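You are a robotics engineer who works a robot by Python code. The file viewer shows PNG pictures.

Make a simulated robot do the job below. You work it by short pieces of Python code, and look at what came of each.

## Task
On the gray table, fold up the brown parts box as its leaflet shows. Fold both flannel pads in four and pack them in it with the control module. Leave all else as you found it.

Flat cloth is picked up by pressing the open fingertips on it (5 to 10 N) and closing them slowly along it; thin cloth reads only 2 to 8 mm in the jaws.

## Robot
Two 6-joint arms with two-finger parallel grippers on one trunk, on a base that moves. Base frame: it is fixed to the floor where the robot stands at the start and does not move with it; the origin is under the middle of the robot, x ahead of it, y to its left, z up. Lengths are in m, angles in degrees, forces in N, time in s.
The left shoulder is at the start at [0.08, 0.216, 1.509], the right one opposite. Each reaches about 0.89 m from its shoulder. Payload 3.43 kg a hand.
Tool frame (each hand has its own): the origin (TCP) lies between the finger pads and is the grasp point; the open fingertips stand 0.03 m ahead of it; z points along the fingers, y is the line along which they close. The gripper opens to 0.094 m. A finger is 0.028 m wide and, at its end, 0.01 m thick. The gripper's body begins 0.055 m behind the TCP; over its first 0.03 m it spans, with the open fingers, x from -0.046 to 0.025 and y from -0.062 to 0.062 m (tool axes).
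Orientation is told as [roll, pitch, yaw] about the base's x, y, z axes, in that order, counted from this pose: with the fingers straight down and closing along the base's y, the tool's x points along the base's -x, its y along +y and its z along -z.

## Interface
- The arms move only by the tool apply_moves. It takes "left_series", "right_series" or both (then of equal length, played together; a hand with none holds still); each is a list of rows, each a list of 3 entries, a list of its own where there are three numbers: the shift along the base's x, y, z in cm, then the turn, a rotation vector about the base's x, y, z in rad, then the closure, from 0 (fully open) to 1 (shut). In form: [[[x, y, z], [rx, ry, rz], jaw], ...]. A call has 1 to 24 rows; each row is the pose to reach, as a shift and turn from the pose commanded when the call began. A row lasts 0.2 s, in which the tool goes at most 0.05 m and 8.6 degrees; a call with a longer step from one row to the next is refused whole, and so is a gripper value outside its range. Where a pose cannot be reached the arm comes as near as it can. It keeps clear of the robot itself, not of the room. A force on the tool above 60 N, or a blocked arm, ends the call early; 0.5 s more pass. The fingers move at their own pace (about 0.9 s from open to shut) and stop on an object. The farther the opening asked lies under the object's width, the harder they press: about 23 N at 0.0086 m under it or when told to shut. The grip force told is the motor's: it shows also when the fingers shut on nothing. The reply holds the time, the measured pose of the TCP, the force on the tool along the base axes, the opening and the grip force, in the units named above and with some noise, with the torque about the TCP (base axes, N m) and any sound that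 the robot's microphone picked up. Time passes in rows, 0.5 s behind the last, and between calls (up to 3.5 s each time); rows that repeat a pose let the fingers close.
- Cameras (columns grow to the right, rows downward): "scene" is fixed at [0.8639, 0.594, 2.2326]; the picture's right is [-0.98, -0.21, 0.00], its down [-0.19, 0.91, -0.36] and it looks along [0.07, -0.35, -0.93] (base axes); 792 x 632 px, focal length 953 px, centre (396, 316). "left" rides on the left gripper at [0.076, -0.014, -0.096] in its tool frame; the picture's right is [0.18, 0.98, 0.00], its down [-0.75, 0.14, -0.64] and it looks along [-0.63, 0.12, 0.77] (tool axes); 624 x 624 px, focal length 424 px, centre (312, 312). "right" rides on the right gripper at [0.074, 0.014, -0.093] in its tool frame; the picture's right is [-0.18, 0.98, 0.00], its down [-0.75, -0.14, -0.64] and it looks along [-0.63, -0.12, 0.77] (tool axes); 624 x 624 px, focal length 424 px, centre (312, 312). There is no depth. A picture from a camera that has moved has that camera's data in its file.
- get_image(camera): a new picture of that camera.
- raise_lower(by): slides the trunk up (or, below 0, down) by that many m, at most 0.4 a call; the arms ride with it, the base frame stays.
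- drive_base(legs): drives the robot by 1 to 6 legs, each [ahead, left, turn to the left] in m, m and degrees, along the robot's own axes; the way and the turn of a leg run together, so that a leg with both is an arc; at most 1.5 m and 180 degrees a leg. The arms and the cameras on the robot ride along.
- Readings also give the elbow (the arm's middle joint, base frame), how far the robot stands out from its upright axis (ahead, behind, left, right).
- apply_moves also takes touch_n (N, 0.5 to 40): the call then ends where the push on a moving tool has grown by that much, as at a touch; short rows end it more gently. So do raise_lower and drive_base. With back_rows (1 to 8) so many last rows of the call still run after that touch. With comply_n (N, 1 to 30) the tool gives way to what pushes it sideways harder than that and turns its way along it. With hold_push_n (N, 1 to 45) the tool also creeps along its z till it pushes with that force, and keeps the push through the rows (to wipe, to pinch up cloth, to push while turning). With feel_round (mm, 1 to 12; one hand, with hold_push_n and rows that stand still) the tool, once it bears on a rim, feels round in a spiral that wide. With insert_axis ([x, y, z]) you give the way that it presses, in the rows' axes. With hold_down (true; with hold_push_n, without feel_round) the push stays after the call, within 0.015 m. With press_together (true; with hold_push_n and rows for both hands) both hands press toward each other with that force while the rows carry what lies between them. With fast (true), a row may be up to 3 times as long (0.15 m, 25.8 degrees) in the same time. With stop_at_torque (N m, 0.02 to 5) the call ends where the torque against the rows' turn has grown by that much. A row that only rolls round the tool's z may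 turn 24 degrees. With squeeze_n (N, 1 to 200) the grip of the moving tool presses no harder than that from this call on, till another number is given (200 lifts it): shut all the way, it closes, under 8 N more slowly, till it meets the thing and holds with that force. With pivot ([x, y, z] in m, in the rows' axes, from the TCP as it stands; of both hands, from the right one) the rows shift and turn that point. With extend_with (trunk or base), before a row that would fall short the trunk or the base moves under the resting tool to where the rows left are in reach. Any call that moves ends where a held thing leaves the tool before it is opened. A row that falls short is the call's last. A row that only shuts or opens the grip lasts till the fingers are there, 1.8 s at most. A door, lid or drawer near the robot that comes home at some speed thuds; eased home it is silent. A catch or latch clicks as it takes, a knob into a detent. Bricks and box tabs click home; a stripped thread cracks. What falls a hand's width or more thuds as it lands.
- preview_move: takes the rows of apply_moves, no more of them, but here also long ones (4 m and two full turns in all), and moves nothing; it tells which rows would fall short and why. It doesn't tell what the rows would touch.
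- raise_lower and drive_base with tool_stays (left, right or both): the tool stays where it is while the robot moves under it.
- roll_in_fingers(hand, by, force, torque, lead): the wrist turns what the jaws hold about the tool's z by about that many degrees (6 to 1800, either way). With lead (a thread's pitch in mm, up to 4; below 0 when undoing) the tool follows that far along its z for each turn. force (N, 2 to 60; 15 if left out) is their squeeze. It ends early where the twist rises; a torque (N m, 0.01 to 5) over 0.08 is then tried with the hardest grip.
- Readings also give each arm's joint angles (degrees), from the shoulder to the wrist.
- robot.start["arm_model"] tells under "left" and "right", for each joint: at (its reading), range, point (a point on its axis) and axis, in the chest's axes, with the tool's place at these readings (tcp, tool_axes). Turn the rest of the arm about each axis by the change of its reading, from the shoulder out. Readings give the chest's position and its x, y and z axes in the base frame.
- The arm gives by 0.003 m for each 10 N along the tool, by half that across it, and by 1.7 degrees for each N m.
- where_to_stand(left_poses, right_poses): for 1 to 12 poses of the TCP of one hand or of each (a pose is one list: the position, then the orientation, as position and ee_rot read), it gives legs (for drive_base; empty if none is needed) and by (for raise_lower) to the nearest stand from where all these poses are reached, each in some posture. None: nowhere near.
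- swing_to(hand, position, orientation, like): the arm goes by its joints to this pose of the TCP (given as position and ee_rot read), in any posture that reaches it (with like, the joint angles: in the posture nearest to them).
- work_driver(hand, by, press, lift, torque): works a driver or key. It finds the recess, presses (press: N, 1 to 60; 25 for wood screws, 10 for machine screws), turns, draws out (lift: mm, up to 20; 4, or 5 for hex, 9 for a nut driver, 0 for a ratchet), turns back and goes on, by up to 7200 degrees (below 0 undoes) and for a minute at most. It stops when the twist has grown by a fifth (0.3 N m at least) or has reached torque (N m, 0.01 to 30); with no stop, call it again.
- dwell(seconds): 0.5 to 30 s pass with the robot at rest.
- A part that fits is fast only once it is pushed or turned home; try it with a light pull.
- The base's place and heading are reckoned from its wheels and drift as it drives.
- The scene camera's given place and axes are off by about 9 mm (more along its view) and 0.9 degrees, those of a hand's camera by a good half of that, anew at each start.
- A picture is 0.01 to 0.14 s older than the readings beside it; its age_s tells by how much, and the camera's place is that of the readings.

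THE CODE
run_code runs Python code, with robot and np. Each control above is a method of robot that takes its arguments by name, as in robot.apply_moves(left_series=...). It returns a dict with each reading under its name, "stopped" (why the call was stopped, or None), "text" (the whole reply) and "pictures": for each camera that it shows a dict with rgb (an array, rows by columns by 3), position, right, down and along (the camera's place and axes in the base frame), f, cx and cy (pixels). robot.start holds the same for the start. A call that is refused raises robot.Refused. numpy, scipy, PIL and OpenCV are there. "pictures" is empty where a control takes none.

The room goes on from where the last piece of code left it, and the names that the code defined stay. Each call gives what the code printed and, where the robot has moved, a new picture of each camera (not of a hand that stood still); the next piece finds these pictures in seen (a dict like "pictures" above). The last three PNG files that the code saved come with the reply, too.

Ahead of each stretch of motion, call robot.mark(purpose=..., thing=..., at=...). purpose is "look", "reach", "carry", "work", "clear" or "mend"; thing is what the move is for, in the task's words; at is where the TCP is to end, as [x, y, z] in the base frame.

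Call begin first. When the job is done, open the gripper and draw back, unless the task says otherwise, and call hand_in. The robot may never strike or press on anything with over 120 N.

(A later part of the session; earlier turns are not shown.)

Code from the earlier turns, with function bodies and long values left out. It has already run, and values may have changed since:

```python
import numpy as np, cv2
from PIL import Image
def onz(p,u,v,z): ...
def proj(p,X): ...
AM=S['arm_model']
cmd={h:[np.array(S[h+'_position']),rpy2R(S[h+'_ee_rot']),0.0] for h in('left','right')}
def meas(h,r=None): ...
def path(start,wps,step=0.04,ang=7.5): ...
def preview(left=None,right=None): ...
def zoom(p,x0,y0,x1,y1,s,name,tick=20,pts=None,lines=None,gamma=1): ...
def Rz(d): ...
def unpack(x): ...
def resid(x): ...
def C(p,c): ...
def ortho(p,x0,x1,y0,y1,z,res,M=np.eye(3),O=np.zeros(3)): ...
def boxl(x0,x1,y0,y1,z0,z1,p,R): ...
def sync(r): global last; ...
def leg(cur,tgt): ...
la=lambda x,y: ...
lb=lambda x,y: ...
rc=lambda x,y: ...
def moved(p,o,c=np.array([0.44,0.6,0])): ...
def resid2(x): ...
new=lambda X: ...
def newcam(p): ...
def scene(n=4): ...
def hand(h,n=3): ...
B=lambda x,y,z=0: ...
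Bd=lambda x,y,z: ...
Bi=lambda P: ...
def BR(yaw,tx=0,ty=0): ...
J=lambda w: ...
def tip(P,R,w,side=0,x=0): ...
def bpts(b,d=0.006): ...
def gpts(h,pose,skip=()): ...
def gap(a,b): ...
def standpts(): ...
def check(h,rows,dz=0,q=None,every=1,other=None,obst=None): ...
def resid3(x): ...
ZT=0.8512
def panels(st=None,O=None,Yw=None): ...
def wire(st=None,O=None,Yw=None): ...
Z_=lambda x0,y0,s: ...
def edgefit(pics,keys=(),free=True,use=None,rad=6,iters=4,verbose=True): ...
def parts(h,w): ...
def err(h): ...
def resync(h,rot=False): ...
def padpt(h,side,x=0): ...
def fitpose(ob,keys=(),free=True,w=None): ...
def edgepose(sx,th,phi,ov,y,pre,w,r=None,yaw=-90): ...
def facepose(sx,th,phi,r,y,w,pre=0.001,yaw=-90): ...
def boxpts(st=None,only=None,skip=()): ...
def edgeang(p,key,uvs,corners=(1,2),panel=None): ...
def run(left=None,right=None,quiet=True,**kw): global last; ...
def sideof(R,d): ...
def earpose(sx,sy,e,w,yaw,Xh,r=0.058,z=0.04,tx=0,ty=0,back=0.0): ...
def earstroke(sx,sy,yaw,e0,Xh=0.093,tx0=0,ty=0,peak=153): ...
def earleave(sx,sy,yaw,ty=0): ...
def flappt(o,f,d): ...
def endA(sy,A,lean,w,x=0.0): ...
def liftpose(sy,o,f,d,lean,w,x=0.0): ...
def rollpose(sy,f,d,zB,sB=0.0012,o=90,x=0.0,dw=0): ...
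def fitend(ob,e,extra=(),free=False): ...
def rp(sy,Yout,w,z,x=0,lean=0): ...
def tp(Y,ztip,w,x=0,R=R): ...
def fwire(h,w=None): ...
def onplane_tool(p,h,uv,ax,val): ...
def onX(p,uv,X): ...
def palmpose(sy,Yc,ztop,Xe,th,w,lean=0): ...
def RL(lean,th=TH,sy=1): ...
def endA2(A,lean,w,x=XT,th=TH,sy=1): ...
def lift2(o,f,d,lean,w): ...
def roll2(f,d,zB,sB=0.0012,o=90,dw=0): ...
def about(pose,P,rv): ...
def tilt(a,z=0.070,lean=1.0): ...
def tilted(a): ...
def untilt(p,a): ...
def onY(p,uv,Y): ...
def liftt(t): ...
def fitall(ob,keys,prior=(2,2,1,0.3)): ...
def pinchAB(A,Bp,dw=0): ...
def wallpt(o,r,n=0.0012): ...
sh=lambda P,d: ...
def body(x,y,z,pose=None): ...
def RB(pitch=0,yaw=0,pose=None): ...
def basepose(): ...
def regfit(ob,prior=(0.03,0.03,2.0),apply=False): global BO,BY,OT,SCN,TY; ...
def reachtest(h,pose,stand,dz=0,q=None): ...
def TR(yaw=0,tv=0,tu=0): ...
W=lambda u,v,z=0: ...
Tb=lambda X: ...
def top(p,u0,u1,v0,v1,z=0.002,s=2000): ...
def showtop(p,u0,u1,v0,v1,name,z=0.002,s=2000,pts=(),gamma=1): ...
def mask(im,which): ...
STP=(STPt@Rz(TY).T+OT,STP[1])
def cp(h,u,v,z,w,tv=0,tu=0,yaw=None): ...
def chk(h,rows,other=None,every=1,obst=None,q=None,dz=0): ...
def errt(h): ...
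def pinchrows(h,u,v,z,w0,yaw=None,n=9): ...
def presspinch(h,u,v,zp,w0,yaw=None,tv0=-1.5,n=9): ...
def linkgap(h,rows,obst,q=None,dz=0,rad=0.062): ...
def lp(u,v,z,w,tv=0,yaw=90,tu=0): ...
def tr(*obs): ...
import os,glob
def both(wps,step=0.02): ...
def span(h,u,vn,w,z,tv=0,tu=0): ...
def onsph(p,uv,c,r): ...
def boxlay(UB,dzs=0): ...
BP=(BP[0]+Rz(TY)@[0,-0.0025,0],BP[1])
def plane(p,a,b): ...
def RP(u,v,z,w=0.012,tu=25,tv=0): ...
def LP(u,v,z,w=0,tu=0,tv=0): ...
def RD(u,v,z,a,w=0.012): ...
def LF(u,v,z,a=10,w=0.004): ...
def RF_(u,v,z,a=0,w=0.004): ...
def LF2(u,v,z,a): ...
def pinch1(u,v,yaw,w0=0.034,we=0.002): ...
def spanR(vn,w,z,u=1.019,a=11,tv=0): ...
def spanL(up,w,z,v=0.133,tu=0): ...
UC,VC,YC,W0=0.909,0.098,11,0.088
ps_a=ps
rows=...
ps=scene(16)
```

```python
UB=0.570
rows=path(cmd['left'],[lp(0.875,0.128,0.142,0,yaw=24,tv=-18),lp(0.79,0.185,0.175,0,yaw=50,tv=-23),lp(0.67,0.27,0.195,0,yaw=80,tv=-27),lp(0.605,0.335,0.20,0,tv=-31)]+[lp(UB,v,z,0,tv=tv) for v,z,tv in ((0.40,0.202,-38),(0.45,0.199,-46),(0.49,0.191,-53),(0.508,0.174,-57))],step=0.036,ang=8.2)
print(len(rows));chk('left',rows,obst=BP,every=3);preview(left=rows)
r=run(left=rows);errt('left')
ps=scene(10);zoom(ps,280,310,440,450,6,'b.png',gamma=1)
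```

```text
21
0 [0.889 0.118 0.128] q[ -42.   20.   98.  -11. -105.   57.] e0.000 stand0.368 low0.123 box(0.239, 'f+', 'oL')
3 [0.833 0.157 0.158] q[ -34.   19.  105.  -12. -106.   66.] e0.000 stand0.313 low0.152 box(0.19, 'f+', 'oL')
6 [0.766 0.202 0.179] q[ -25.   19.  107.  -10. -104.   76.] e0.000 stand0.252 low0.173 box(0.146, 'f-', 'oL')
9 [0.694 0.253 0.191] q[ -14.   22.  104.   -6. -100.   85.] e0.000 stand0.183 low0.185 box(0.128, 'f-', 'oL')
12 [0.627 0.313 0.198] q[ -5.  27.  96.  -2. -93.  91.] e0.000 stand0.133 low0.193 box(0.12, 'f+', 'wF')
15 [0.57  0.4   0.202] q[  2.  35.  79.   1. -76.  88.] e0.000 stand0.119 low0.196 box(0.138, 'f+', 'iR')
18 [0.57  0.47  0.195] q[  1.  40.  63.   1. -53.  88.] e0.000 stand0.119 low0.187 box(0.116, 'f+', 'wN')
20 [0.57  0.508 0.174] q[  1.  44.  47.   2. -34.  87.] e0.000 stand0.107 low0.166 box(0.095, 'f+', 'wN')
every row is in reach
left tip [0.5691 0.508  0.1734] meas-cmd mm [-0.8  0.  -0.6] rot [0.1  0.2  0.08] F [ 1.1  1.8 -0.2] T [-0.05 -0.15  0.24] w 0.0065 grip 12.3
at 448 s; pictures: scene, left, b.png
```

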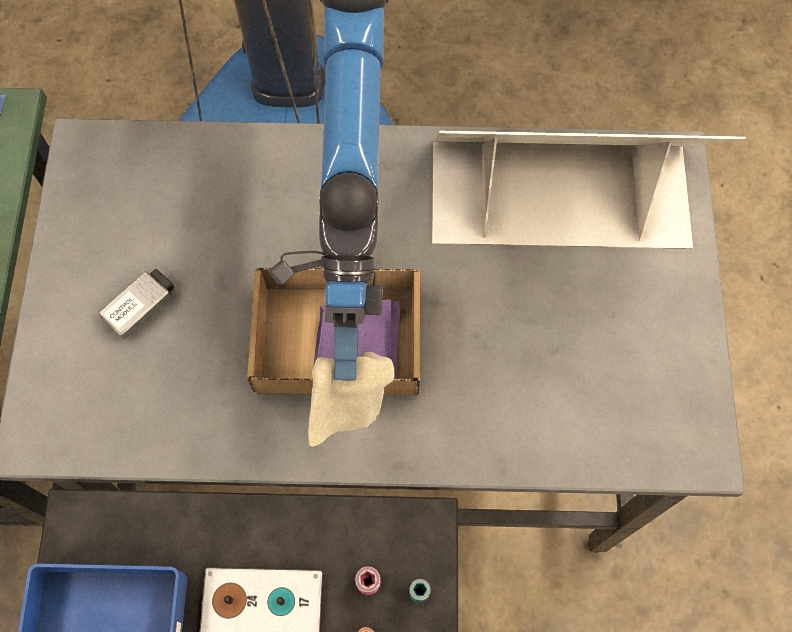

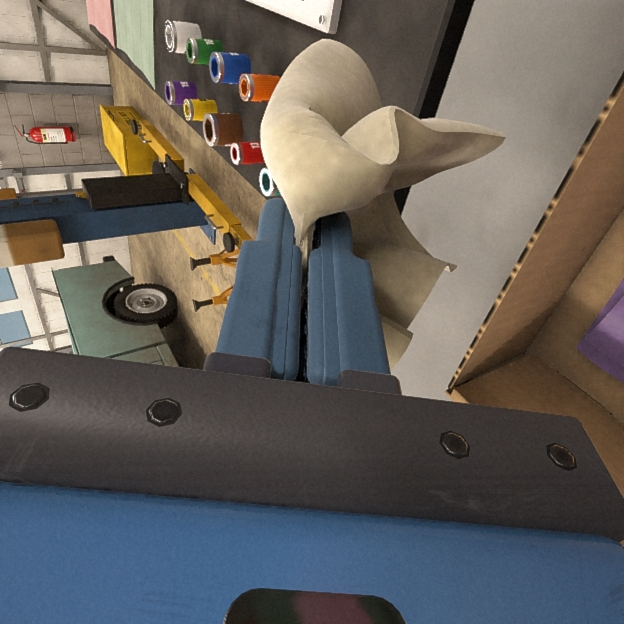

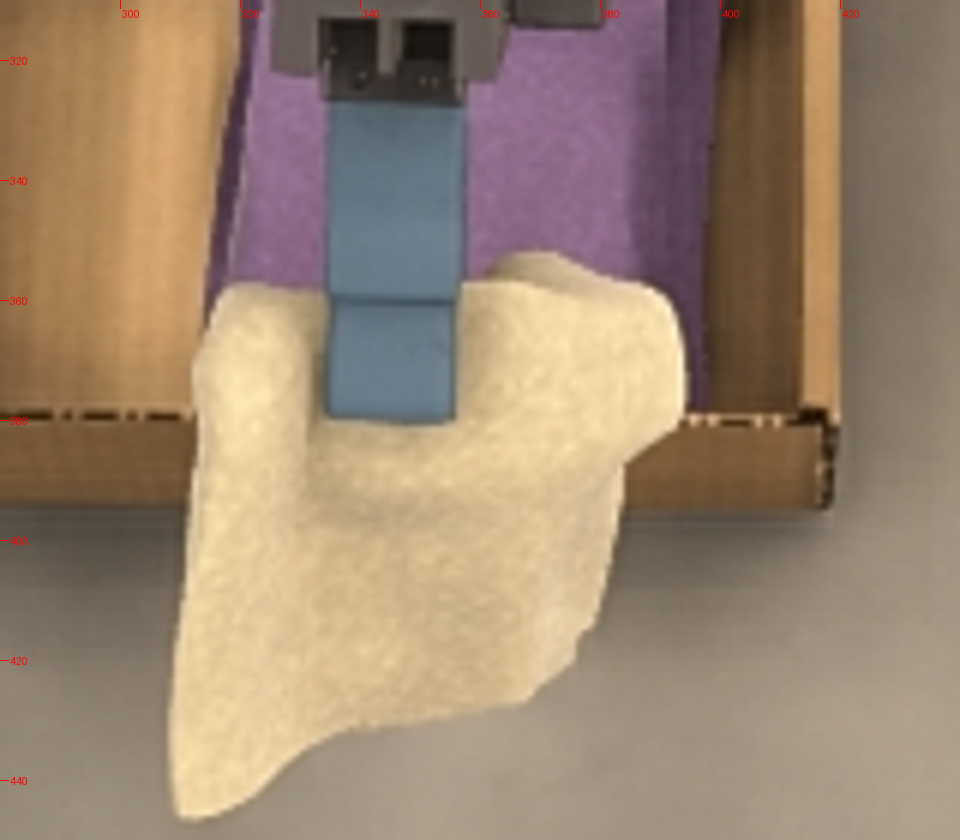

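```python
pl=hand('left',4)
T=meas('left')[0]+meas('left')[1]@[0,0,0.03]
for nm,uv in (('near fold corner',(505,140)),('near open corner',(456,267)),('2nd',(412,335)),('far fold corner',(330,40))):
    for r_ in (0.09,0.105):
        X,ok=onsph(pl,uv,T,r_);print(nm,r_,Tb(X).round(3),ok,proj(ps,X).round())
```

```text
near fold corner 0.09 [0.605 0.502 0.091] True [328. 392.]
near fold corner 0.105 [0.6   0.512 0.073] True [332. 403.]
near open corner 0.09 [0.545 0.499 0.087] True [371. 392.]
near open corner 0.105 [0.537 0.507 0.073] True [376. 400.]
2nd 0.09 [0.511 0.494 0.106] True [395. 385.]
2nd 0.105 [0.501 0.501 0.094] True [402. 393.]
far fold corner 0.09 [0.62  0.57  0.132] True [312. 431.]
far fold corner 0.105 [0.618 0.585 0.121] True [314. 444.]
at 448 s; pictures: none, as the robot has not moved
```

```python
wp=[(0.511,0.160,-59),(0.504,0.145,-59),(0.488,0.128,-57),(0.468,0.111,-55),(0.447,0.094,-51),(0.425,0.079,-46),(0.405,0.066,-40),(0.387,0.055,-34),(0.373,0.044,-30)]
rows=[lp(UB,v,z,0,tv=tv) for v,z,tv in wp]
chk('left',rows,obst=BP,every=2);preview(left=rows)
r=run(left=rows);errt('left')
ps=scene(10);zoom(ps,270,260,440,410,6,'b.png',gamma=1)
```

```text
0 [0.57  0.511 0.16 ] q[  1.  45.  42.   3. -28.  87.] e0.000 stand0.103 low0.151 box(0.083, 'f+', 'wN')
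2 [0.57  0.488 0.128] q[  1.  41.  45.   3. -29.  87.] e0.000 stand0.091 low0.120 box(0.047, 'f+', 'wN')
4 [0.57  0.447 0.094] q[  1.  34.  54.   2. -37.  87.] e0.000 stand0.078 low0.086 box(0.04, 'f-', 'wN')
6 [0.57  0.405 0.066] q[  1.  32.  59.   1. -51.  88.] e0.000 stand0.071 low0.060 box(0.026, 'body', 'wF')
8 [0.57  0.373 0.044] q[  1.  32.  59.   1. -61.  88.] e0.000 stand0.071 low0.039 box(0.025, 'body', 'wF')
every row is in reach
left tip [0.5691 0.3727 0.0428] meas-cmd mm [-1.1 -0.4 -1.3] rot [ 0.3  -0.3  -0.02] F [0.6 0.3 0.2] T [0.14 0.19 0.15] w 0.0064 grip 12.5
at 450 s; pictures: scene, left, b.png
```

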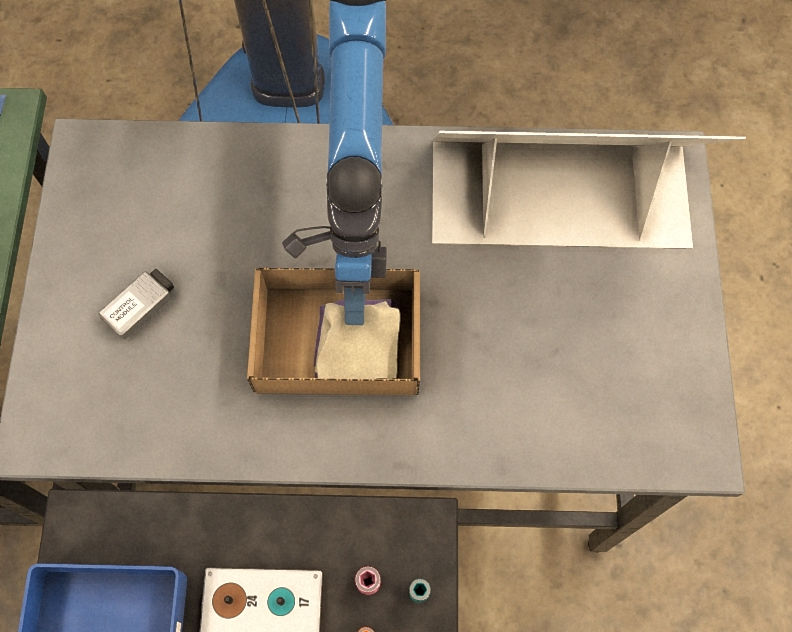

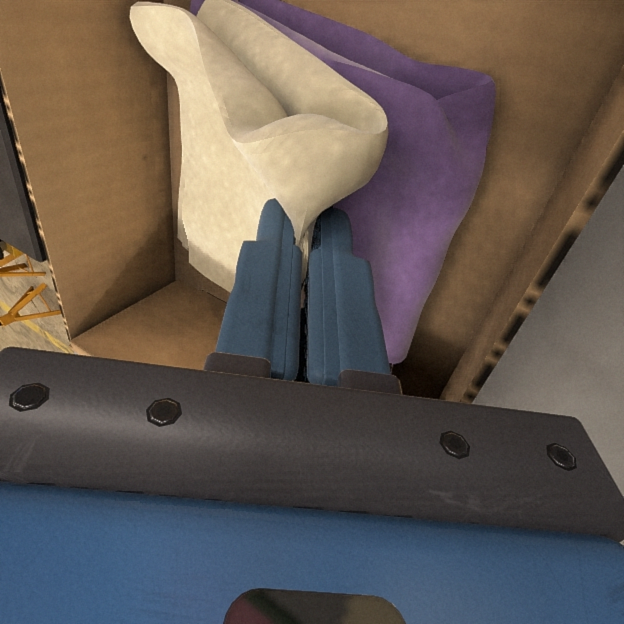

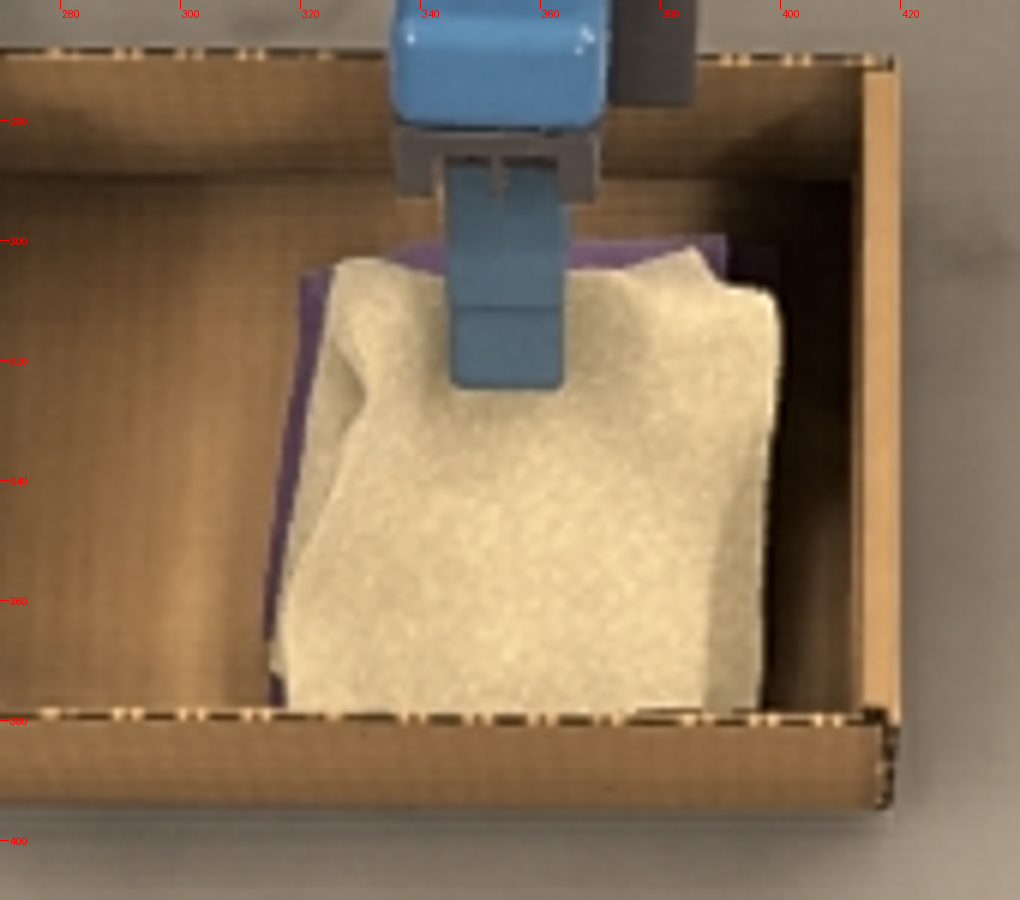

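```python
rows=[lp(UB,0.364,0.037,0,tv=-29),lp(UB,0.359,0.030,0,tv=-28),lp(UB,0.359,0.027,0.010,tv=-26),lp(UB,0.361,0.026,0.017,tv=-24),lp(UB,0.360,0.029,0.019,tv=-23),lp(UB,0.356,0.04,0.019,tv=-23),lp(UB,0.350,0.056,0.019,tv=-23),lp(UB,0.345,0.076,0.019,tv=-22),lp(UB+0.004,0.341,0.098,0.02,tv=-21)]
chk('left',rows,obst=BP);preview(left=rows)
robot.mark(purpose='carry',thing='cream flannel pad',at=list(map(float,rows[2][0])))
r=run(left=rows[:2])
robot.mark(purpose='clear',thing='cream flannel pad',at=list(map(float,rows[-1][0])))
r=run(left=rows[2:]);errt('left')
ps=scene(10);zoom(ps,270,260,440,410,6,'b.png',gamma=1)
```

```text
0 [0.57  0.364 0.037] q[  1.  31.  60.   1. -62.  88.] e0.000 stand0.07 low0.032 box(0.02, 'F+', 'wF')
1 [0.57  0.359 0.03 ] q[  2.  31.  59.   1. -62.  88.] e0.000 stand0.07 low0.025 box(0.014, 'F+', 'wF')
2 [0.57  0.359 0.027] q[  1.  32.  56.   1. -63.  88.] e0.000 stand0.072 low0.020 box(0.009, 'F+', 'wF')
3 [0.57  0.361 0.026] q[  1.  35.  53.   1. -64.  88.] e0.000 stand0.076 low0.018 box(0.01, 'F+', 'wF')
4 [0.57  0.36  0.029] q[  1.  35.  53.   1. -65.  88.] e0.000 stand0.078 low0.021 box(0.01, 'F+', 'wF')
5 [0.57  0.356 0.04 ] q[  1.  34.  57.   1. -68.  88.] e0.000 stand0.077 low0.032 box(0.011, 'F+', 'wF')
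6 [0.57  0.35  0.056] q[  1.  32.  63.   1. -72.  88.] e0.000 stand0.077 low0.048 box(0.011, 'F+', 'wF')
7 [0.57  0.345 0.076] q[  1.  32.  67.   1. -77.  88.] e0.000 stand0.081 low0.069 box(0.019, 'F+', 'wF')
8 [0.574 0.341 0.098] q[  1.  32.  71.   0. -82.  89.] e0.000 stand0.089 low0.091 box(0.027, 'f+', 'wF')
every row is in reach
left tip [0.5731 0.3405 0.0971] meas-cmd mm [-1.  -0.6 -0.9] rot [ 0.2  -0.1  -0.12] F [ 1.7  0.8 -0.1] T [-0.2   0.23  0.33] w 0.0205 grip 0.0
at 453 s; pictures: scene, left, b.png
```

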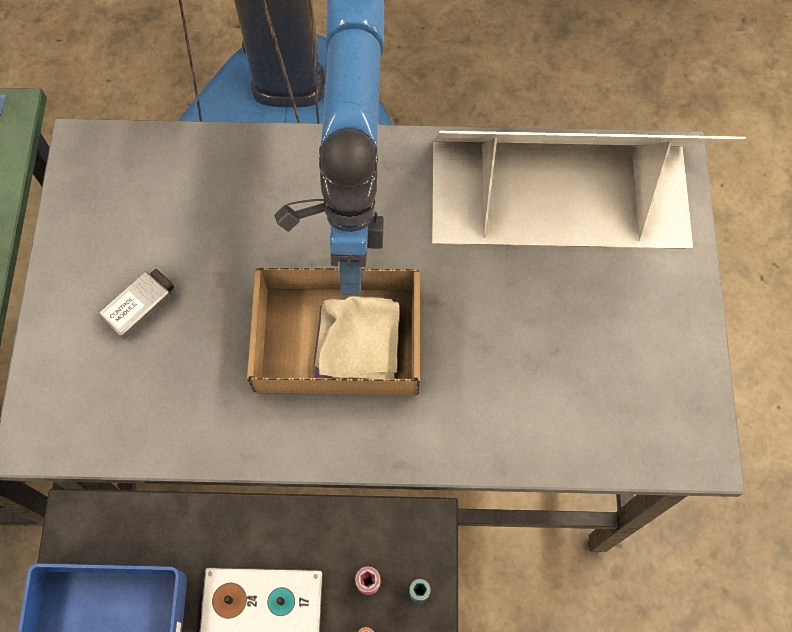

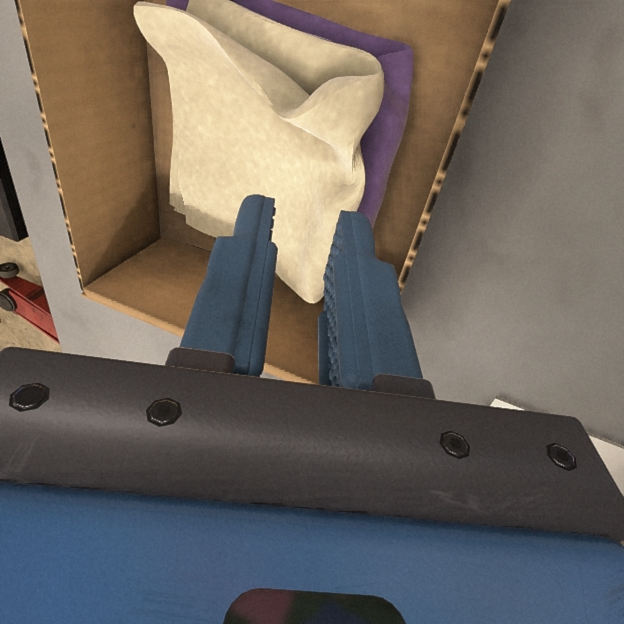

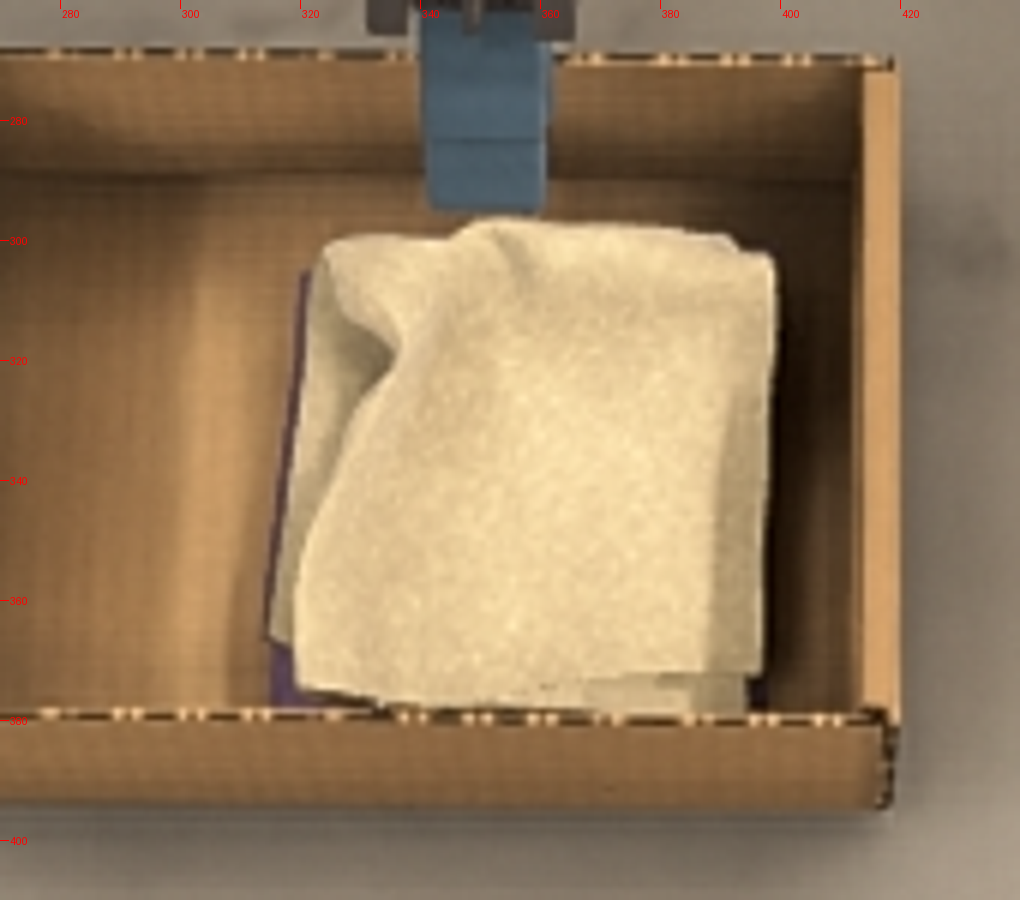

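```python
pl=hand('left',6)
print('peak',tr((pl,(283,116)),(ps,(336,320))))
print('low fold',tr((pl,(381,63)),(ps,(324,301))))
print('top far fold corner',tr((pl,(136,5)),(ps,(319.5,374))))
print('open near corner',tr((pl,(312,303)),(ps,(399,303))))
print('ridge',tr((pl,(357,170)),(ps,(350,297))))
zoom(pl,110,0,430,320,3,'c.png',gamma=1.3)
zoom(ps,85,255,190,350,9,'b.png',gamma=0.9)
```

```text
peak (array([0.6  , 0.375, 0.05 ]), array([0.0027, 0.0027]), 0.064)
low fold (array([0.623, 0.341, 0.04 ]), array([0.0003, 0.0003]), 0.076)
top far fold corner (array([0.621, 0.456, 0.035]), array([0.0027, 0.0027]), 0.14)
open near corner (array([0.508, 0.344, 0.046]), array([0.0002, 0.0002]), 0.083)
ridge (array([0.584, 0.338, 0.048]), array([0.0012, 0.0012]), 0.05)
at 453 s; pictures: c.png, b.png
```

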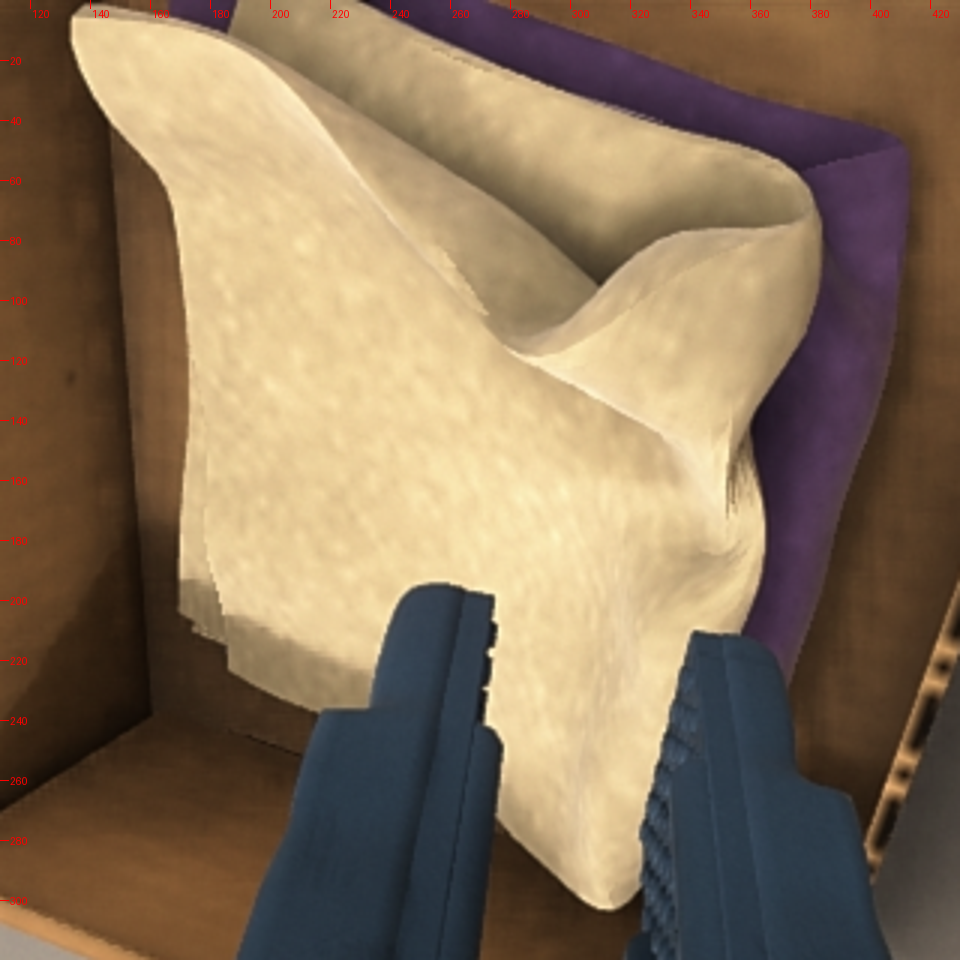

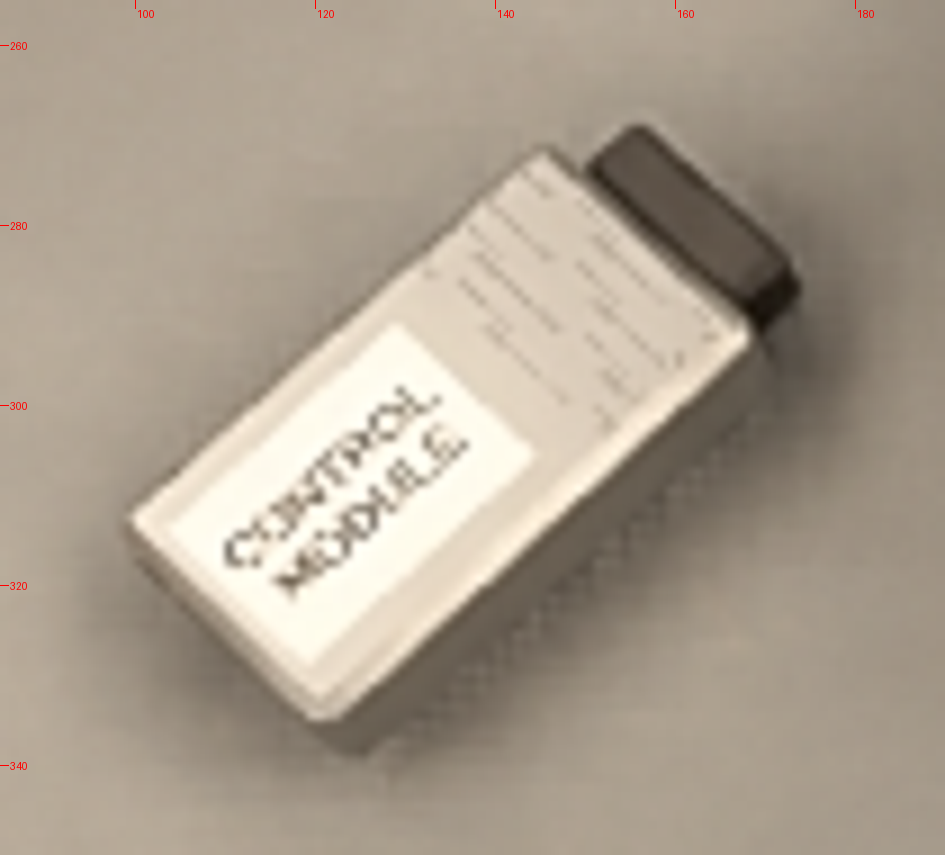

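```python
ps=scene(16)
for h_ in (0.024,0.028,0.032):
    Cn=np.array([Tb(onz(ps,*uv,ZT+h_)) for uv in ((145.5,271),(169,292),(120.5,335),(98.7,313))])
    print(h_,Cn[:,:2].round(3).tolist(),'c',Cn.mean(0).round(4),'W',np.linalg.norm(Cn[0]-Cn[1]).round(4),np.linalg.norm(Cn[2]-Cn[3]).round(4),'L',np.linalg.norm(Cn[1]-Cn[2]).round(4),'ang',np.degrees(np.arctan2(*((Cn[2]+Cn[3]-Cn[0]-Cn[1])[[1,0]]))).round(1),'foot',proj(ps,W(Cn[2][0],Cn[2][1],0)).round(1))
print('connector end',Tb(onz(ps,165,277,ZT+0.022)).round(3))
turn=path(cmd['left'],[lp(0.572,0.345,0.108,0.04,tv=-21,yaw=60),lp(0.568,0.352,0.10,0.06,tv=-20,yaw=20),lp(0.566,0.358,0.075,0.066,tv=-19,yaw=0),lp(0.566,0.359,0.052,0.066,tv=-18,yaw=0)],ang=8.3)
pat=[lp(0.566,0.359,z,0.066,tv=-18,yaw=0) for z in (0.040,0.030,0.024)]
chk('left',turn+pat,obst=BP,every=2);preview(left=turn+pat);print(linkgap('left',turn+pat,STP))
```

```text
0.024 [[0.905, 0.29], [0.865, 0.325], [0.93, 0.398], [0.969, 0.362]] c [0.9172 0.3438 0.024 ] W 0.0535 0.0519 L 0.0981 ang 48.3 foot [124.6 340.5]
0.028 [[0.904, 0.292], [0.864, 0.327], [0.929, 0.399], [0.967, 0.364]] c [0.916  0.3454 0.028 ] W 0.0533 0.0517 L 0.0978 ang 48.3 foot [125.3 341.4]
0.032 [[0.903, 0.294], [0.862, 0.328], [0.928, 0.401], [0.966, 0.366]] c [0.9148 0.347  0.032 ] W 0.0532 0.0516 L 0.0975 ang 48.3 foot [126.  342.3]
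connector end [0.874 0.299 0.022]
0 [0.573 0.342 0.1  ] q[  1.  33.  71.   0. -82.  81.] e0.000 stand0.09 low0.092 box(0.025, 'f+', 'wF')
2 [0.572 0.344 0.106] q[  1.  33.  71.   0. -83.  66.] e0.000 stand0.097 low0.094 box(0.025, 'f+', 'wF')
4 [0.571 0.346 0.106] q[  1.  34.  70.   1. -83.  50.] e0.000 stand0.107 low0.094 box(0.025, 'f+', 'wF')
6 [0.57  0.349 0.103] q[  2.  35.  68.   1. -82.  34.] e0.000 stand0.108 low0.092 box(0.025, 'f+', 'wF')
8 [0.568 0.352 0.1  ] q[  2.  35.  66.   1. -82.  18.] e0.000 stand0.099 low0.091 box(0.03, 'f+', 'wF')
10 [0.567 0.356 0.083] q[  2.  37.  61.   1. -79.   5.] e0.000 stand0.095 low0.077 box(0.035, 'f+', 'wF')
12 [0.566 0.359 0.052] q[  2.  39.  52.   1. -73.  -2.] e0.000 stand0.093 low0.048 box(0.029, 'F+', 'iR')
14 [0.566 0.359 0.03 ] q[  2.  39.  47.   1. -68.  -2.] e0.000 stand0.088 low0.026 box(0.024, 'f-', 'floor')
15 [0.566 0.359 0.024] q[  2.  40.  45.   1. -67.  -2.] e0.000 stand0.087 low0.020 box(0.018, 'f-', 'floor')
every row is in reach
0.043
at 453 s; pictures: scene
```

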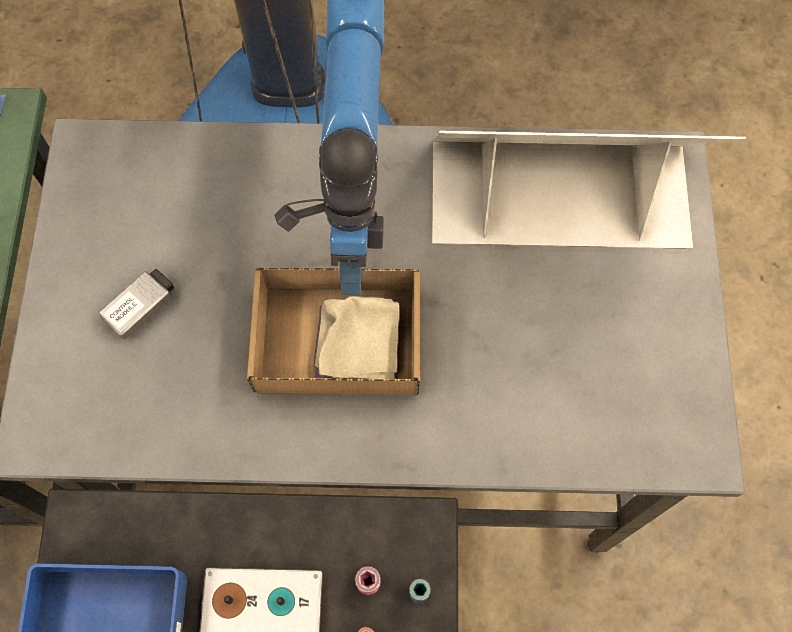

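```python
robot.mark(purpose='work',thing='cream flannel pad (pat the fold flat)',at=list(map(float,pat[-1][0])))
r=run(left=turn)
r=run(left=pat,touch_n=6)
errt('left')
ps=scene(8);zoom(ps,270,260,440,410,6,'b.png',gamma=1)
```

```text
left tip [0.5658 0.3586 0.0239] meas-cmd mm [-0.3 -0.4 -0.1] rot [-0.1  -0.19 -0.08] F [-0.7  0.   1.8] T [ 0.16 -0.05  0.06] w 0.0643 grip 0.1
at 457 s; pictures: scene, left, b.png
```

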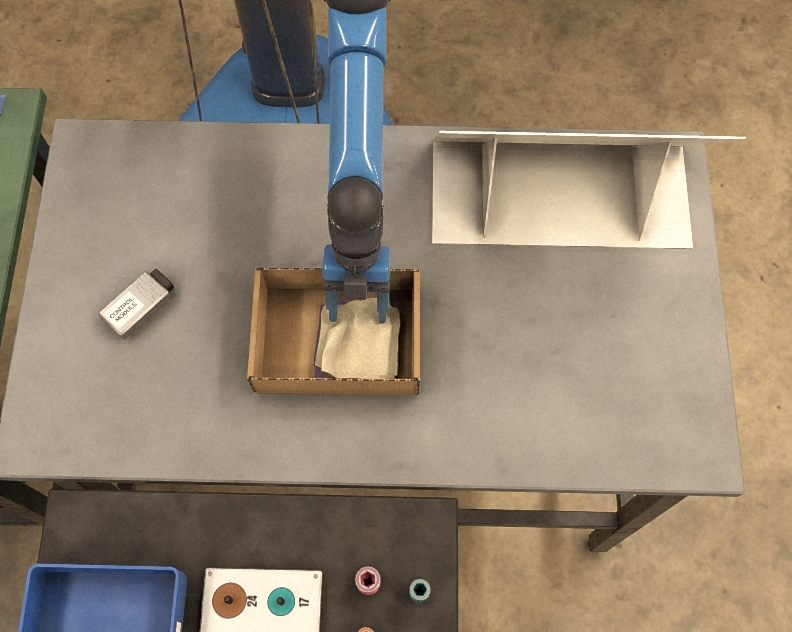

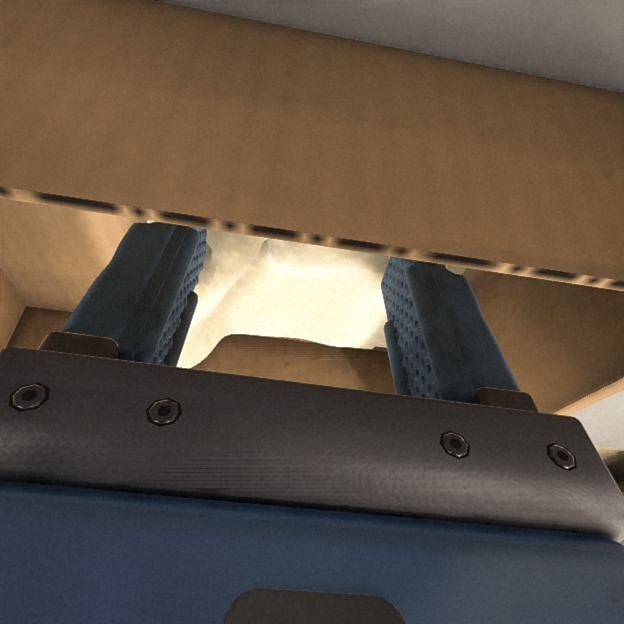

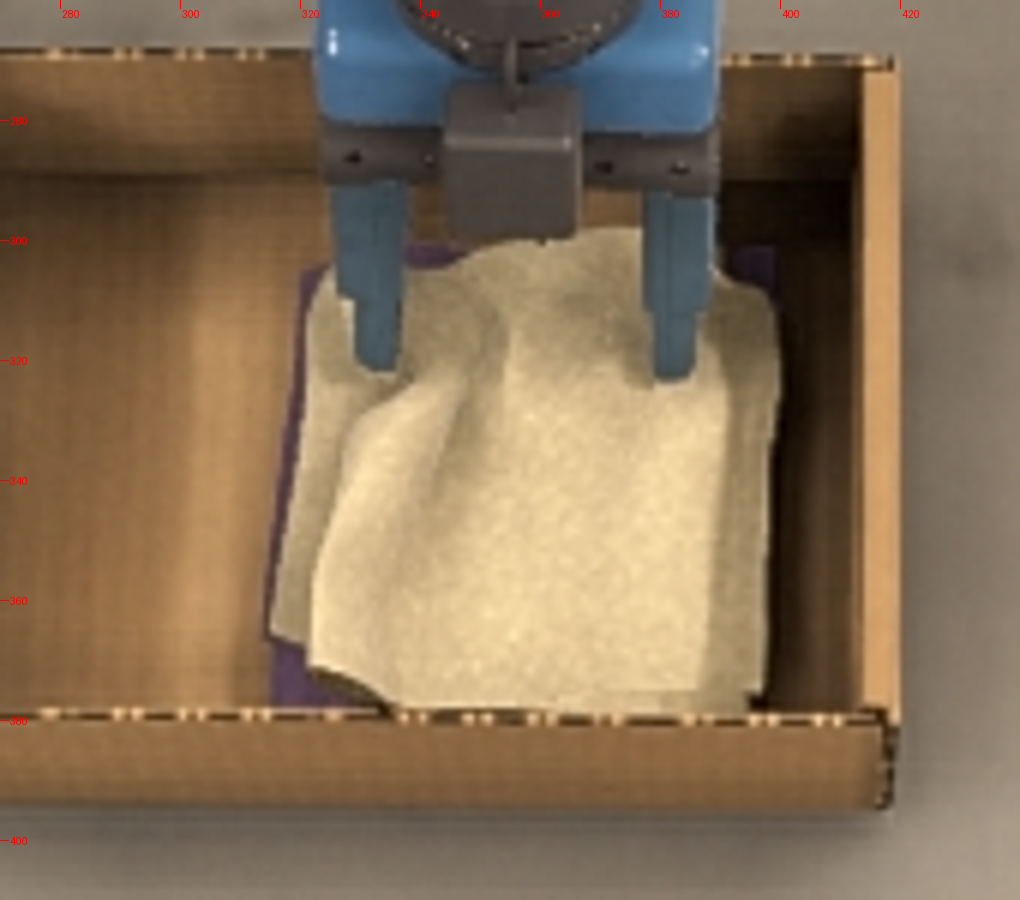

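```python
def MP(u,v,z,w,a=0,tv=-22): return tip(W(u,v,z),Rz(a)@TR(0,tv,0),w)
MU,MV,MA=0.9165,0.342,-41.7;DZ=-0.15
go=path(cmd['left'],[lp(0.566,0.357,0.045,0.066,tv=-18,yaw=0),lp(0.568,0.352,0.085,0.066,tv=-19,yaw=0),MP(0.60,0.347,0.13,0.07,-4,-20),MP(0.74,0.338,0.185,0.076,-21),MP(MU-0.04,MV-0.012,0.213,0.08,-37),MP(MU-0.011,MV-0.012,0.215,0.08,MA)],step=0.04)
RUP=lp(1.15,0.13,0.27,0.037,tv=-48,yaw=90,tu=4)
R_=path(cmd['right'],[RUP+(len(go),)])
q=chk('left',go,obst=BP,every=3);chk('right',R_,every=4,other=go)
preview(left=go,right=R_)
pick=[MP(MU-0.011,MV-0.012,0.065,0.08,MA),MP(MU-0.004,MV-0.004,0.032,0.078,MA),MP(MU,MV,0.011,0.076,MA)]
q=chk('left',pick,q=q,dz=DZ)
carry=path(MP(MU,MV,0.011,0.053,MA),[MP(MU-0.004,MV-0.004,0.04,0.053,MA),MP(0.88,0.345,0.095,0.053,-35),MP(0.80,0.365,0.118,0.053,-20),MP(0.70,0.39,0.118,0.053,-4),MP(0.668,0.395,0.095,0.053,0),MP(0.667,0.397,0.05,0.053,0),MP(0.667,0.397,0.015,0.062,0)])
chk('left',carry,q=q,dz=DZ,obst=BP)
print(linkgap('left',pick+carry,STP,q=q,dz=DZ),linkgap('left',pick+carry,BP,q=q,dz=DZ))
print('right lowest after descent',gpts('right',RUP)[0][:,2].min()-ZT+DZ)
```

```text
0 [0.566 0.357 0.045] q[  2.  38.  51.   1. -72.  -2.] e0.000 stand0.09 low0.041 box(0.028, 'F-', 'wF')
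3 [0.584 0.35  0.107] q[  0.  35.  68.   1. -84.  -2.] e0.000 stand0.106 low0.103 box(0.044, 'f-', 'wF')
6 [0.67  0.343 0.157] q[ -7.  36.  76.   2. -91.  -5.] e0.000 stand0.171 low0.152 box(0.078, 'f-', 'iL')
9 [0.774 0.336 0.192] q[-16.  40.  75.   4. -93.  -9.] e0.000 stand0.248 low0.187 box(0.112, 'f+', 'oL')
12 [0.876 0.33  0.213] q[-24.  46.  66.   5. -91. -12.] e0.000 stand0.326 low0.208 box(0.168, 'f+', 'oL')
13 [0.906 0.33  0.215] q[-26.  49.  61.   6. -89. -15.] e0.000 stand0.346 low0.210 box(0.19, 'f+', 'oL')
0 [1.15  0.102 0.158] q[  28.    1.  126.   16. -104. -111.] e0.000 stand0.651 low0.145 other(0.533, 'blk', 'wrist')
4 [1.15  0.111 0.192] q[  29.    1.  130.   19. -103. -110.] e0.000 stand0.653 low0.176 other(0.503, 'blk', 'body')
8 [1.15  0.12  0.227] q[  30.    1.  134.   23. -100. -109.] e0.000 stand0.655 low0.208 other(0.387, 'f-', 'F-')
12 [1.15  0.128 0.261] q[  31.    2.  137.   26.  -98. -108.] e0.000 stand0.658 low0.240 other(0.263, 'f-', 'F-')
13 [1.15 0.13 0.27] q[  32.    2.  138.   26.  -97. -108.] e0.000 stand0.659 low0.248 other(0.239, 'f-', 'F-')
every row is in reach
0 [0.906 0.33  0.065] q[-26.  49.  61.   6. -89. -15.] e0.000 stand0.331 low0.060
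1 [0.912 0.338 0.032] q[-26.  50.  53.   6. -82. -16.] e0.000 stand0.337 low0.027
2 [0.916 0.342 0.011] q[-26.  51.  47.   6. -77. -16.] e0.000 stand0.342 low0.006
0 [0.912 0.338 0.04 ] q[-26.  50.  54.   6. -83. -16.] e0.000 stand0.338 low0.035 box(0.117, 'body', 'sL')
1 [0.896 0.342 0.068] q[-25.  50.  59.   5. -88. -13.] e0.000 stand0.328 low0.062 box(0.114, 'body', 'sL')
2 [0.88  0.345 0.095] q[-24.  51.  63.   4. -92. -10.] e0.000 stand0.322 low0.090 box(0.113, 'F+', 'sL')
3 [0.853 0.352 0.103] q[-22.  50.  65.   3. -94.  -7.] e0.000 stand0.306 low0.097 box(0.091, 'F+', 'oL')
4 [0.827 0.358 0.11 ] q[-20.  50.  67.   2. -96.  -5.] e0.000 stand0.291 low0.105 box(0.069, 'f+', 'sL')
5 [0.8   0.365 0.118] q[-18.  50.  69.   1. -97.  -2.] e0.000 stand0.276 low0.113 box(0.052, 'f+', 'oL')
6 [0.767 0.373 0.118] q[-16.  50.  69.  -0. -97.   1.] e0.000 stand0.255 low0.113 box(0.038, 'f+', 'oL')
7 [0.733 0.382 0.118] q[-13.  50.  69.  -1. -97.   3.] e0.000 stand0.235 low0.113 box(0.04, 'f+', 'sL')
8 [0.7   0.39  0.118] q[-11.  50.  69.  -2. -97.   6.] e0.000 stand0.217 low0.113 box(0.038, 'f-', 'sL')
9 [0.668 0.395 0.095] q[ -8.  49.  67.  -3. -94.   7.] e0.000 stand0.193 low0.090 box(0.02, 'f-', 'iL')
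10 [0.668 0.396 0.073] q[ -8.  48.  65.  -3. -91.   7.] e0.000 stand0.188 low0.067 box(0.015, 'f-', 'sL')
11 [0.667 0.397 0.05 ] q[ -8.  47.  63.  -3. -88.   7.] e0.000 stand0.185 low0.045 box(0.009, 'F-', 'sL')
12 [0.667 0.397 0.015] q[ -8.  45.  59.  -3. -83.   8.] e0.000 stand0.183 low0.010 box(0.005, 'F-', 'iL')
0.114 0.039
right lowest after descent 0.09797217244434978
at 457 s; pictures: scene
```

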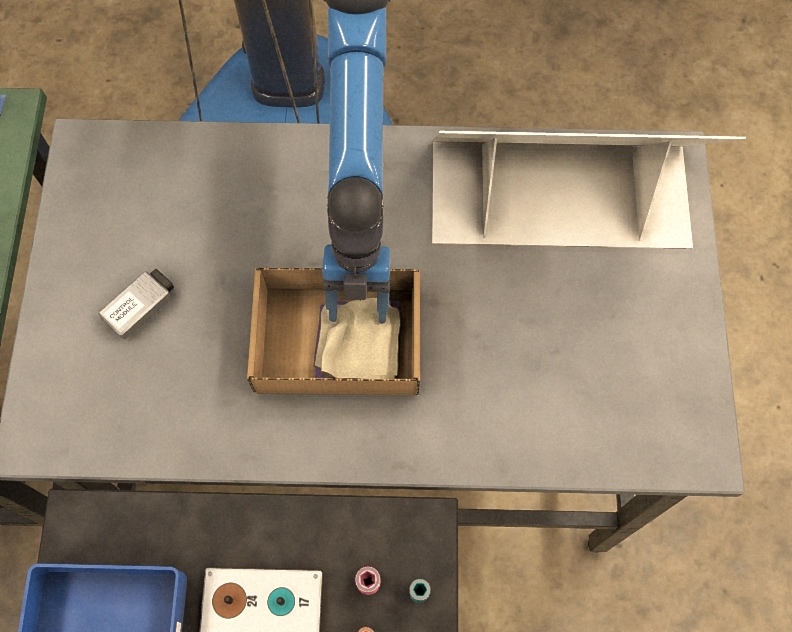

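```python
print(np.array(AM['left']['range']))
for dz in(-0.06,-0.08,-0.09):
    print(dz);chk('left',[pick[-1],carry[-1]],q=q,dz=dz)
# the same relative pose, previewed at the present trunk height
preview(left=[MP(MU,MV,0.009+0.08,0.076,MA)])
print('right lowest now',gpts('right',tuple(cmd['right']))[0][:,2].min()-ZT)
```

```text
[[-107.  107.]
 [ -66.  124.]
 [   0.    0.]
 [   2.  147.]
 [-164.  164.]
 [-115.  115.]
 [-172.  172.]]
-0.06
0 [0.916 0.342 0.011] q[-26.  60.  12.   8. -52. -19.] e0.000 stand0.342 low0.006
1 [0.667 0.397 0.015] q[ -8.  46.  42.  -3. -66.   8.] e0.000 stand0.183 low0.010
-0.08
0 [0.916 0.342 0.011] q[-26.  54.  29.   7. -62. -18.] e0.000 stand0.342 low0.006
1 [0.667 0.397 0.015] q[ -8.  45.  47.  -3. -70.   8.] e0.000 stand0.183 low0.010
-0.09
0 [0.916 0.342 0.011] q[-26.  53.  33.   7. -65. -18.] e0.000 stand0.342 low0.006
1 [0.667 0.397 0.015] q[ -8.  45.  49.  -3. -72.   8.] e0.000 stand0.183 low0.010
every row is in reach
right lowest now 0.1370194014252044
at 457 s; pictures: scene
```

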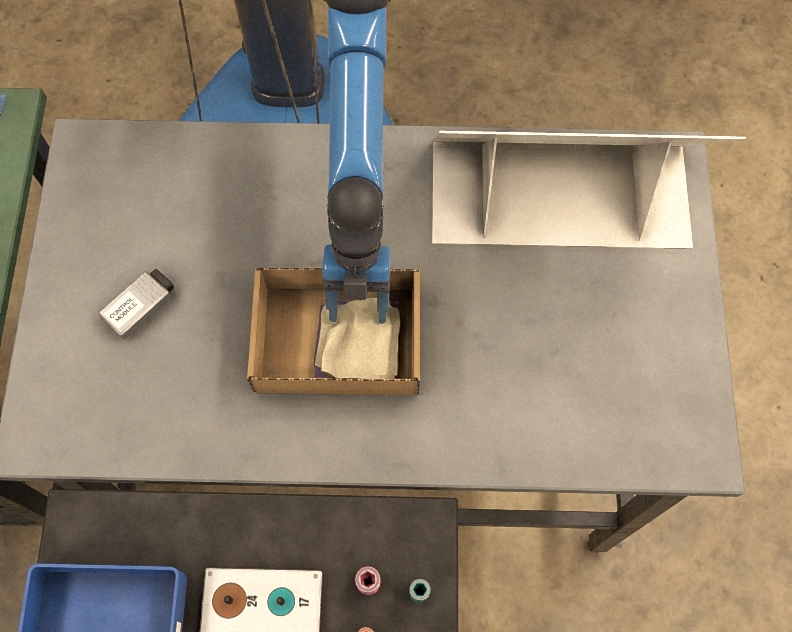

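```python
DZ=-0.08
go=path(cmd['left'],[lp(0.566,0.357,0.045,0.066,tv=-18,yaw=0),lp(0.568,0.352,0.085,0.066,tv=-19,yaw=0),MP(0.60,0.347,0.122,0.07,-4,-20),MP(0.74,0.338,0.142,0.076,-21),MP(MU-0.05,MV-0.013,0.146,0.08,-37),MP(MU-0.012,MV-0.013,0.145,0.08,MA)],step=0.04)
chk('left',go,obst=BP,every=3);preview(left=go)
robot.mark(purpose='reach',thing='control module',at=list(map(float,MP(MU,MV,0.011,0.076,MA)[0])))
r=run(left=go)
r=robot.raise_lower(by=DZ);print(r['stopped']);sync(r)
errt('left');errt('right')
pl=hand('left',4);ps=scene(8)
showtop(pl,0.84,1.0,0.26,0.42,'a.png',z=0.023,s=5000,pts=[(0.905,0.29),(0.865,0.325),(0.93,0.398),(0.969,0.362)])
zoom(ps,270,260,440,410,6,'b.png',gamma=1)
```

```text
0 [0.566 0.357 0.045] q[  2.  38.  51.   1. -72.  -2.] e0.000 stand0.09 low0.041 box(0.028, 'F-', 'wF')
3 [0.584 0.35  0.103] q[  0.  35.  67.   1. -83.  -2.] e0.000 stand0.105 low0.099 box(0.041, 'f-', 'wF')
6 [0.67  0.343 0.132] q[ -7.  35.  73.   2. -87.  -5.] e0.000 stand0.165 low0.127 box(0.052, 'f-', 'iL')
9 [0.772 0.336 0.143] q[-16.  37.  70.   4. -86.  -9.] e0.000 stand0.242 low0.138 box(0.063, 'f+', 'sL')
12 [0.866 0.329 0.146] q[-23.  43.  61.   5. -82. -14.] e0.000 stand0.312 low0.141 box(0.114, 'f+', 'oL')
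13 [0.905 0.329 0.145] q[-26.  47.  53.   6. -79. -16.] e0.000 stand0.341 low0.140 box(0.148, 'f+', 'oL')
every row is in reach
None
left tip [0.9043 0.3289 0.065 ] meas-cmd mm [0. 0. 0.] rot [0. 0. 0.] F [-0.2  0.2  1.7] T [-0.02  0.16  0.09] w 0.0793 grip 0.0
right tip [1.1502 0.0996 0.0705] meas-cmd mm [0. 0. 0.] rot [0. 0. 0.] F [-0.7 -0.1  1. ] T [-0.04 -0.01  0.05] w 0.0366 grip 0.0
at 462 s; pictures: scene, right, left, a.png, b.png
```

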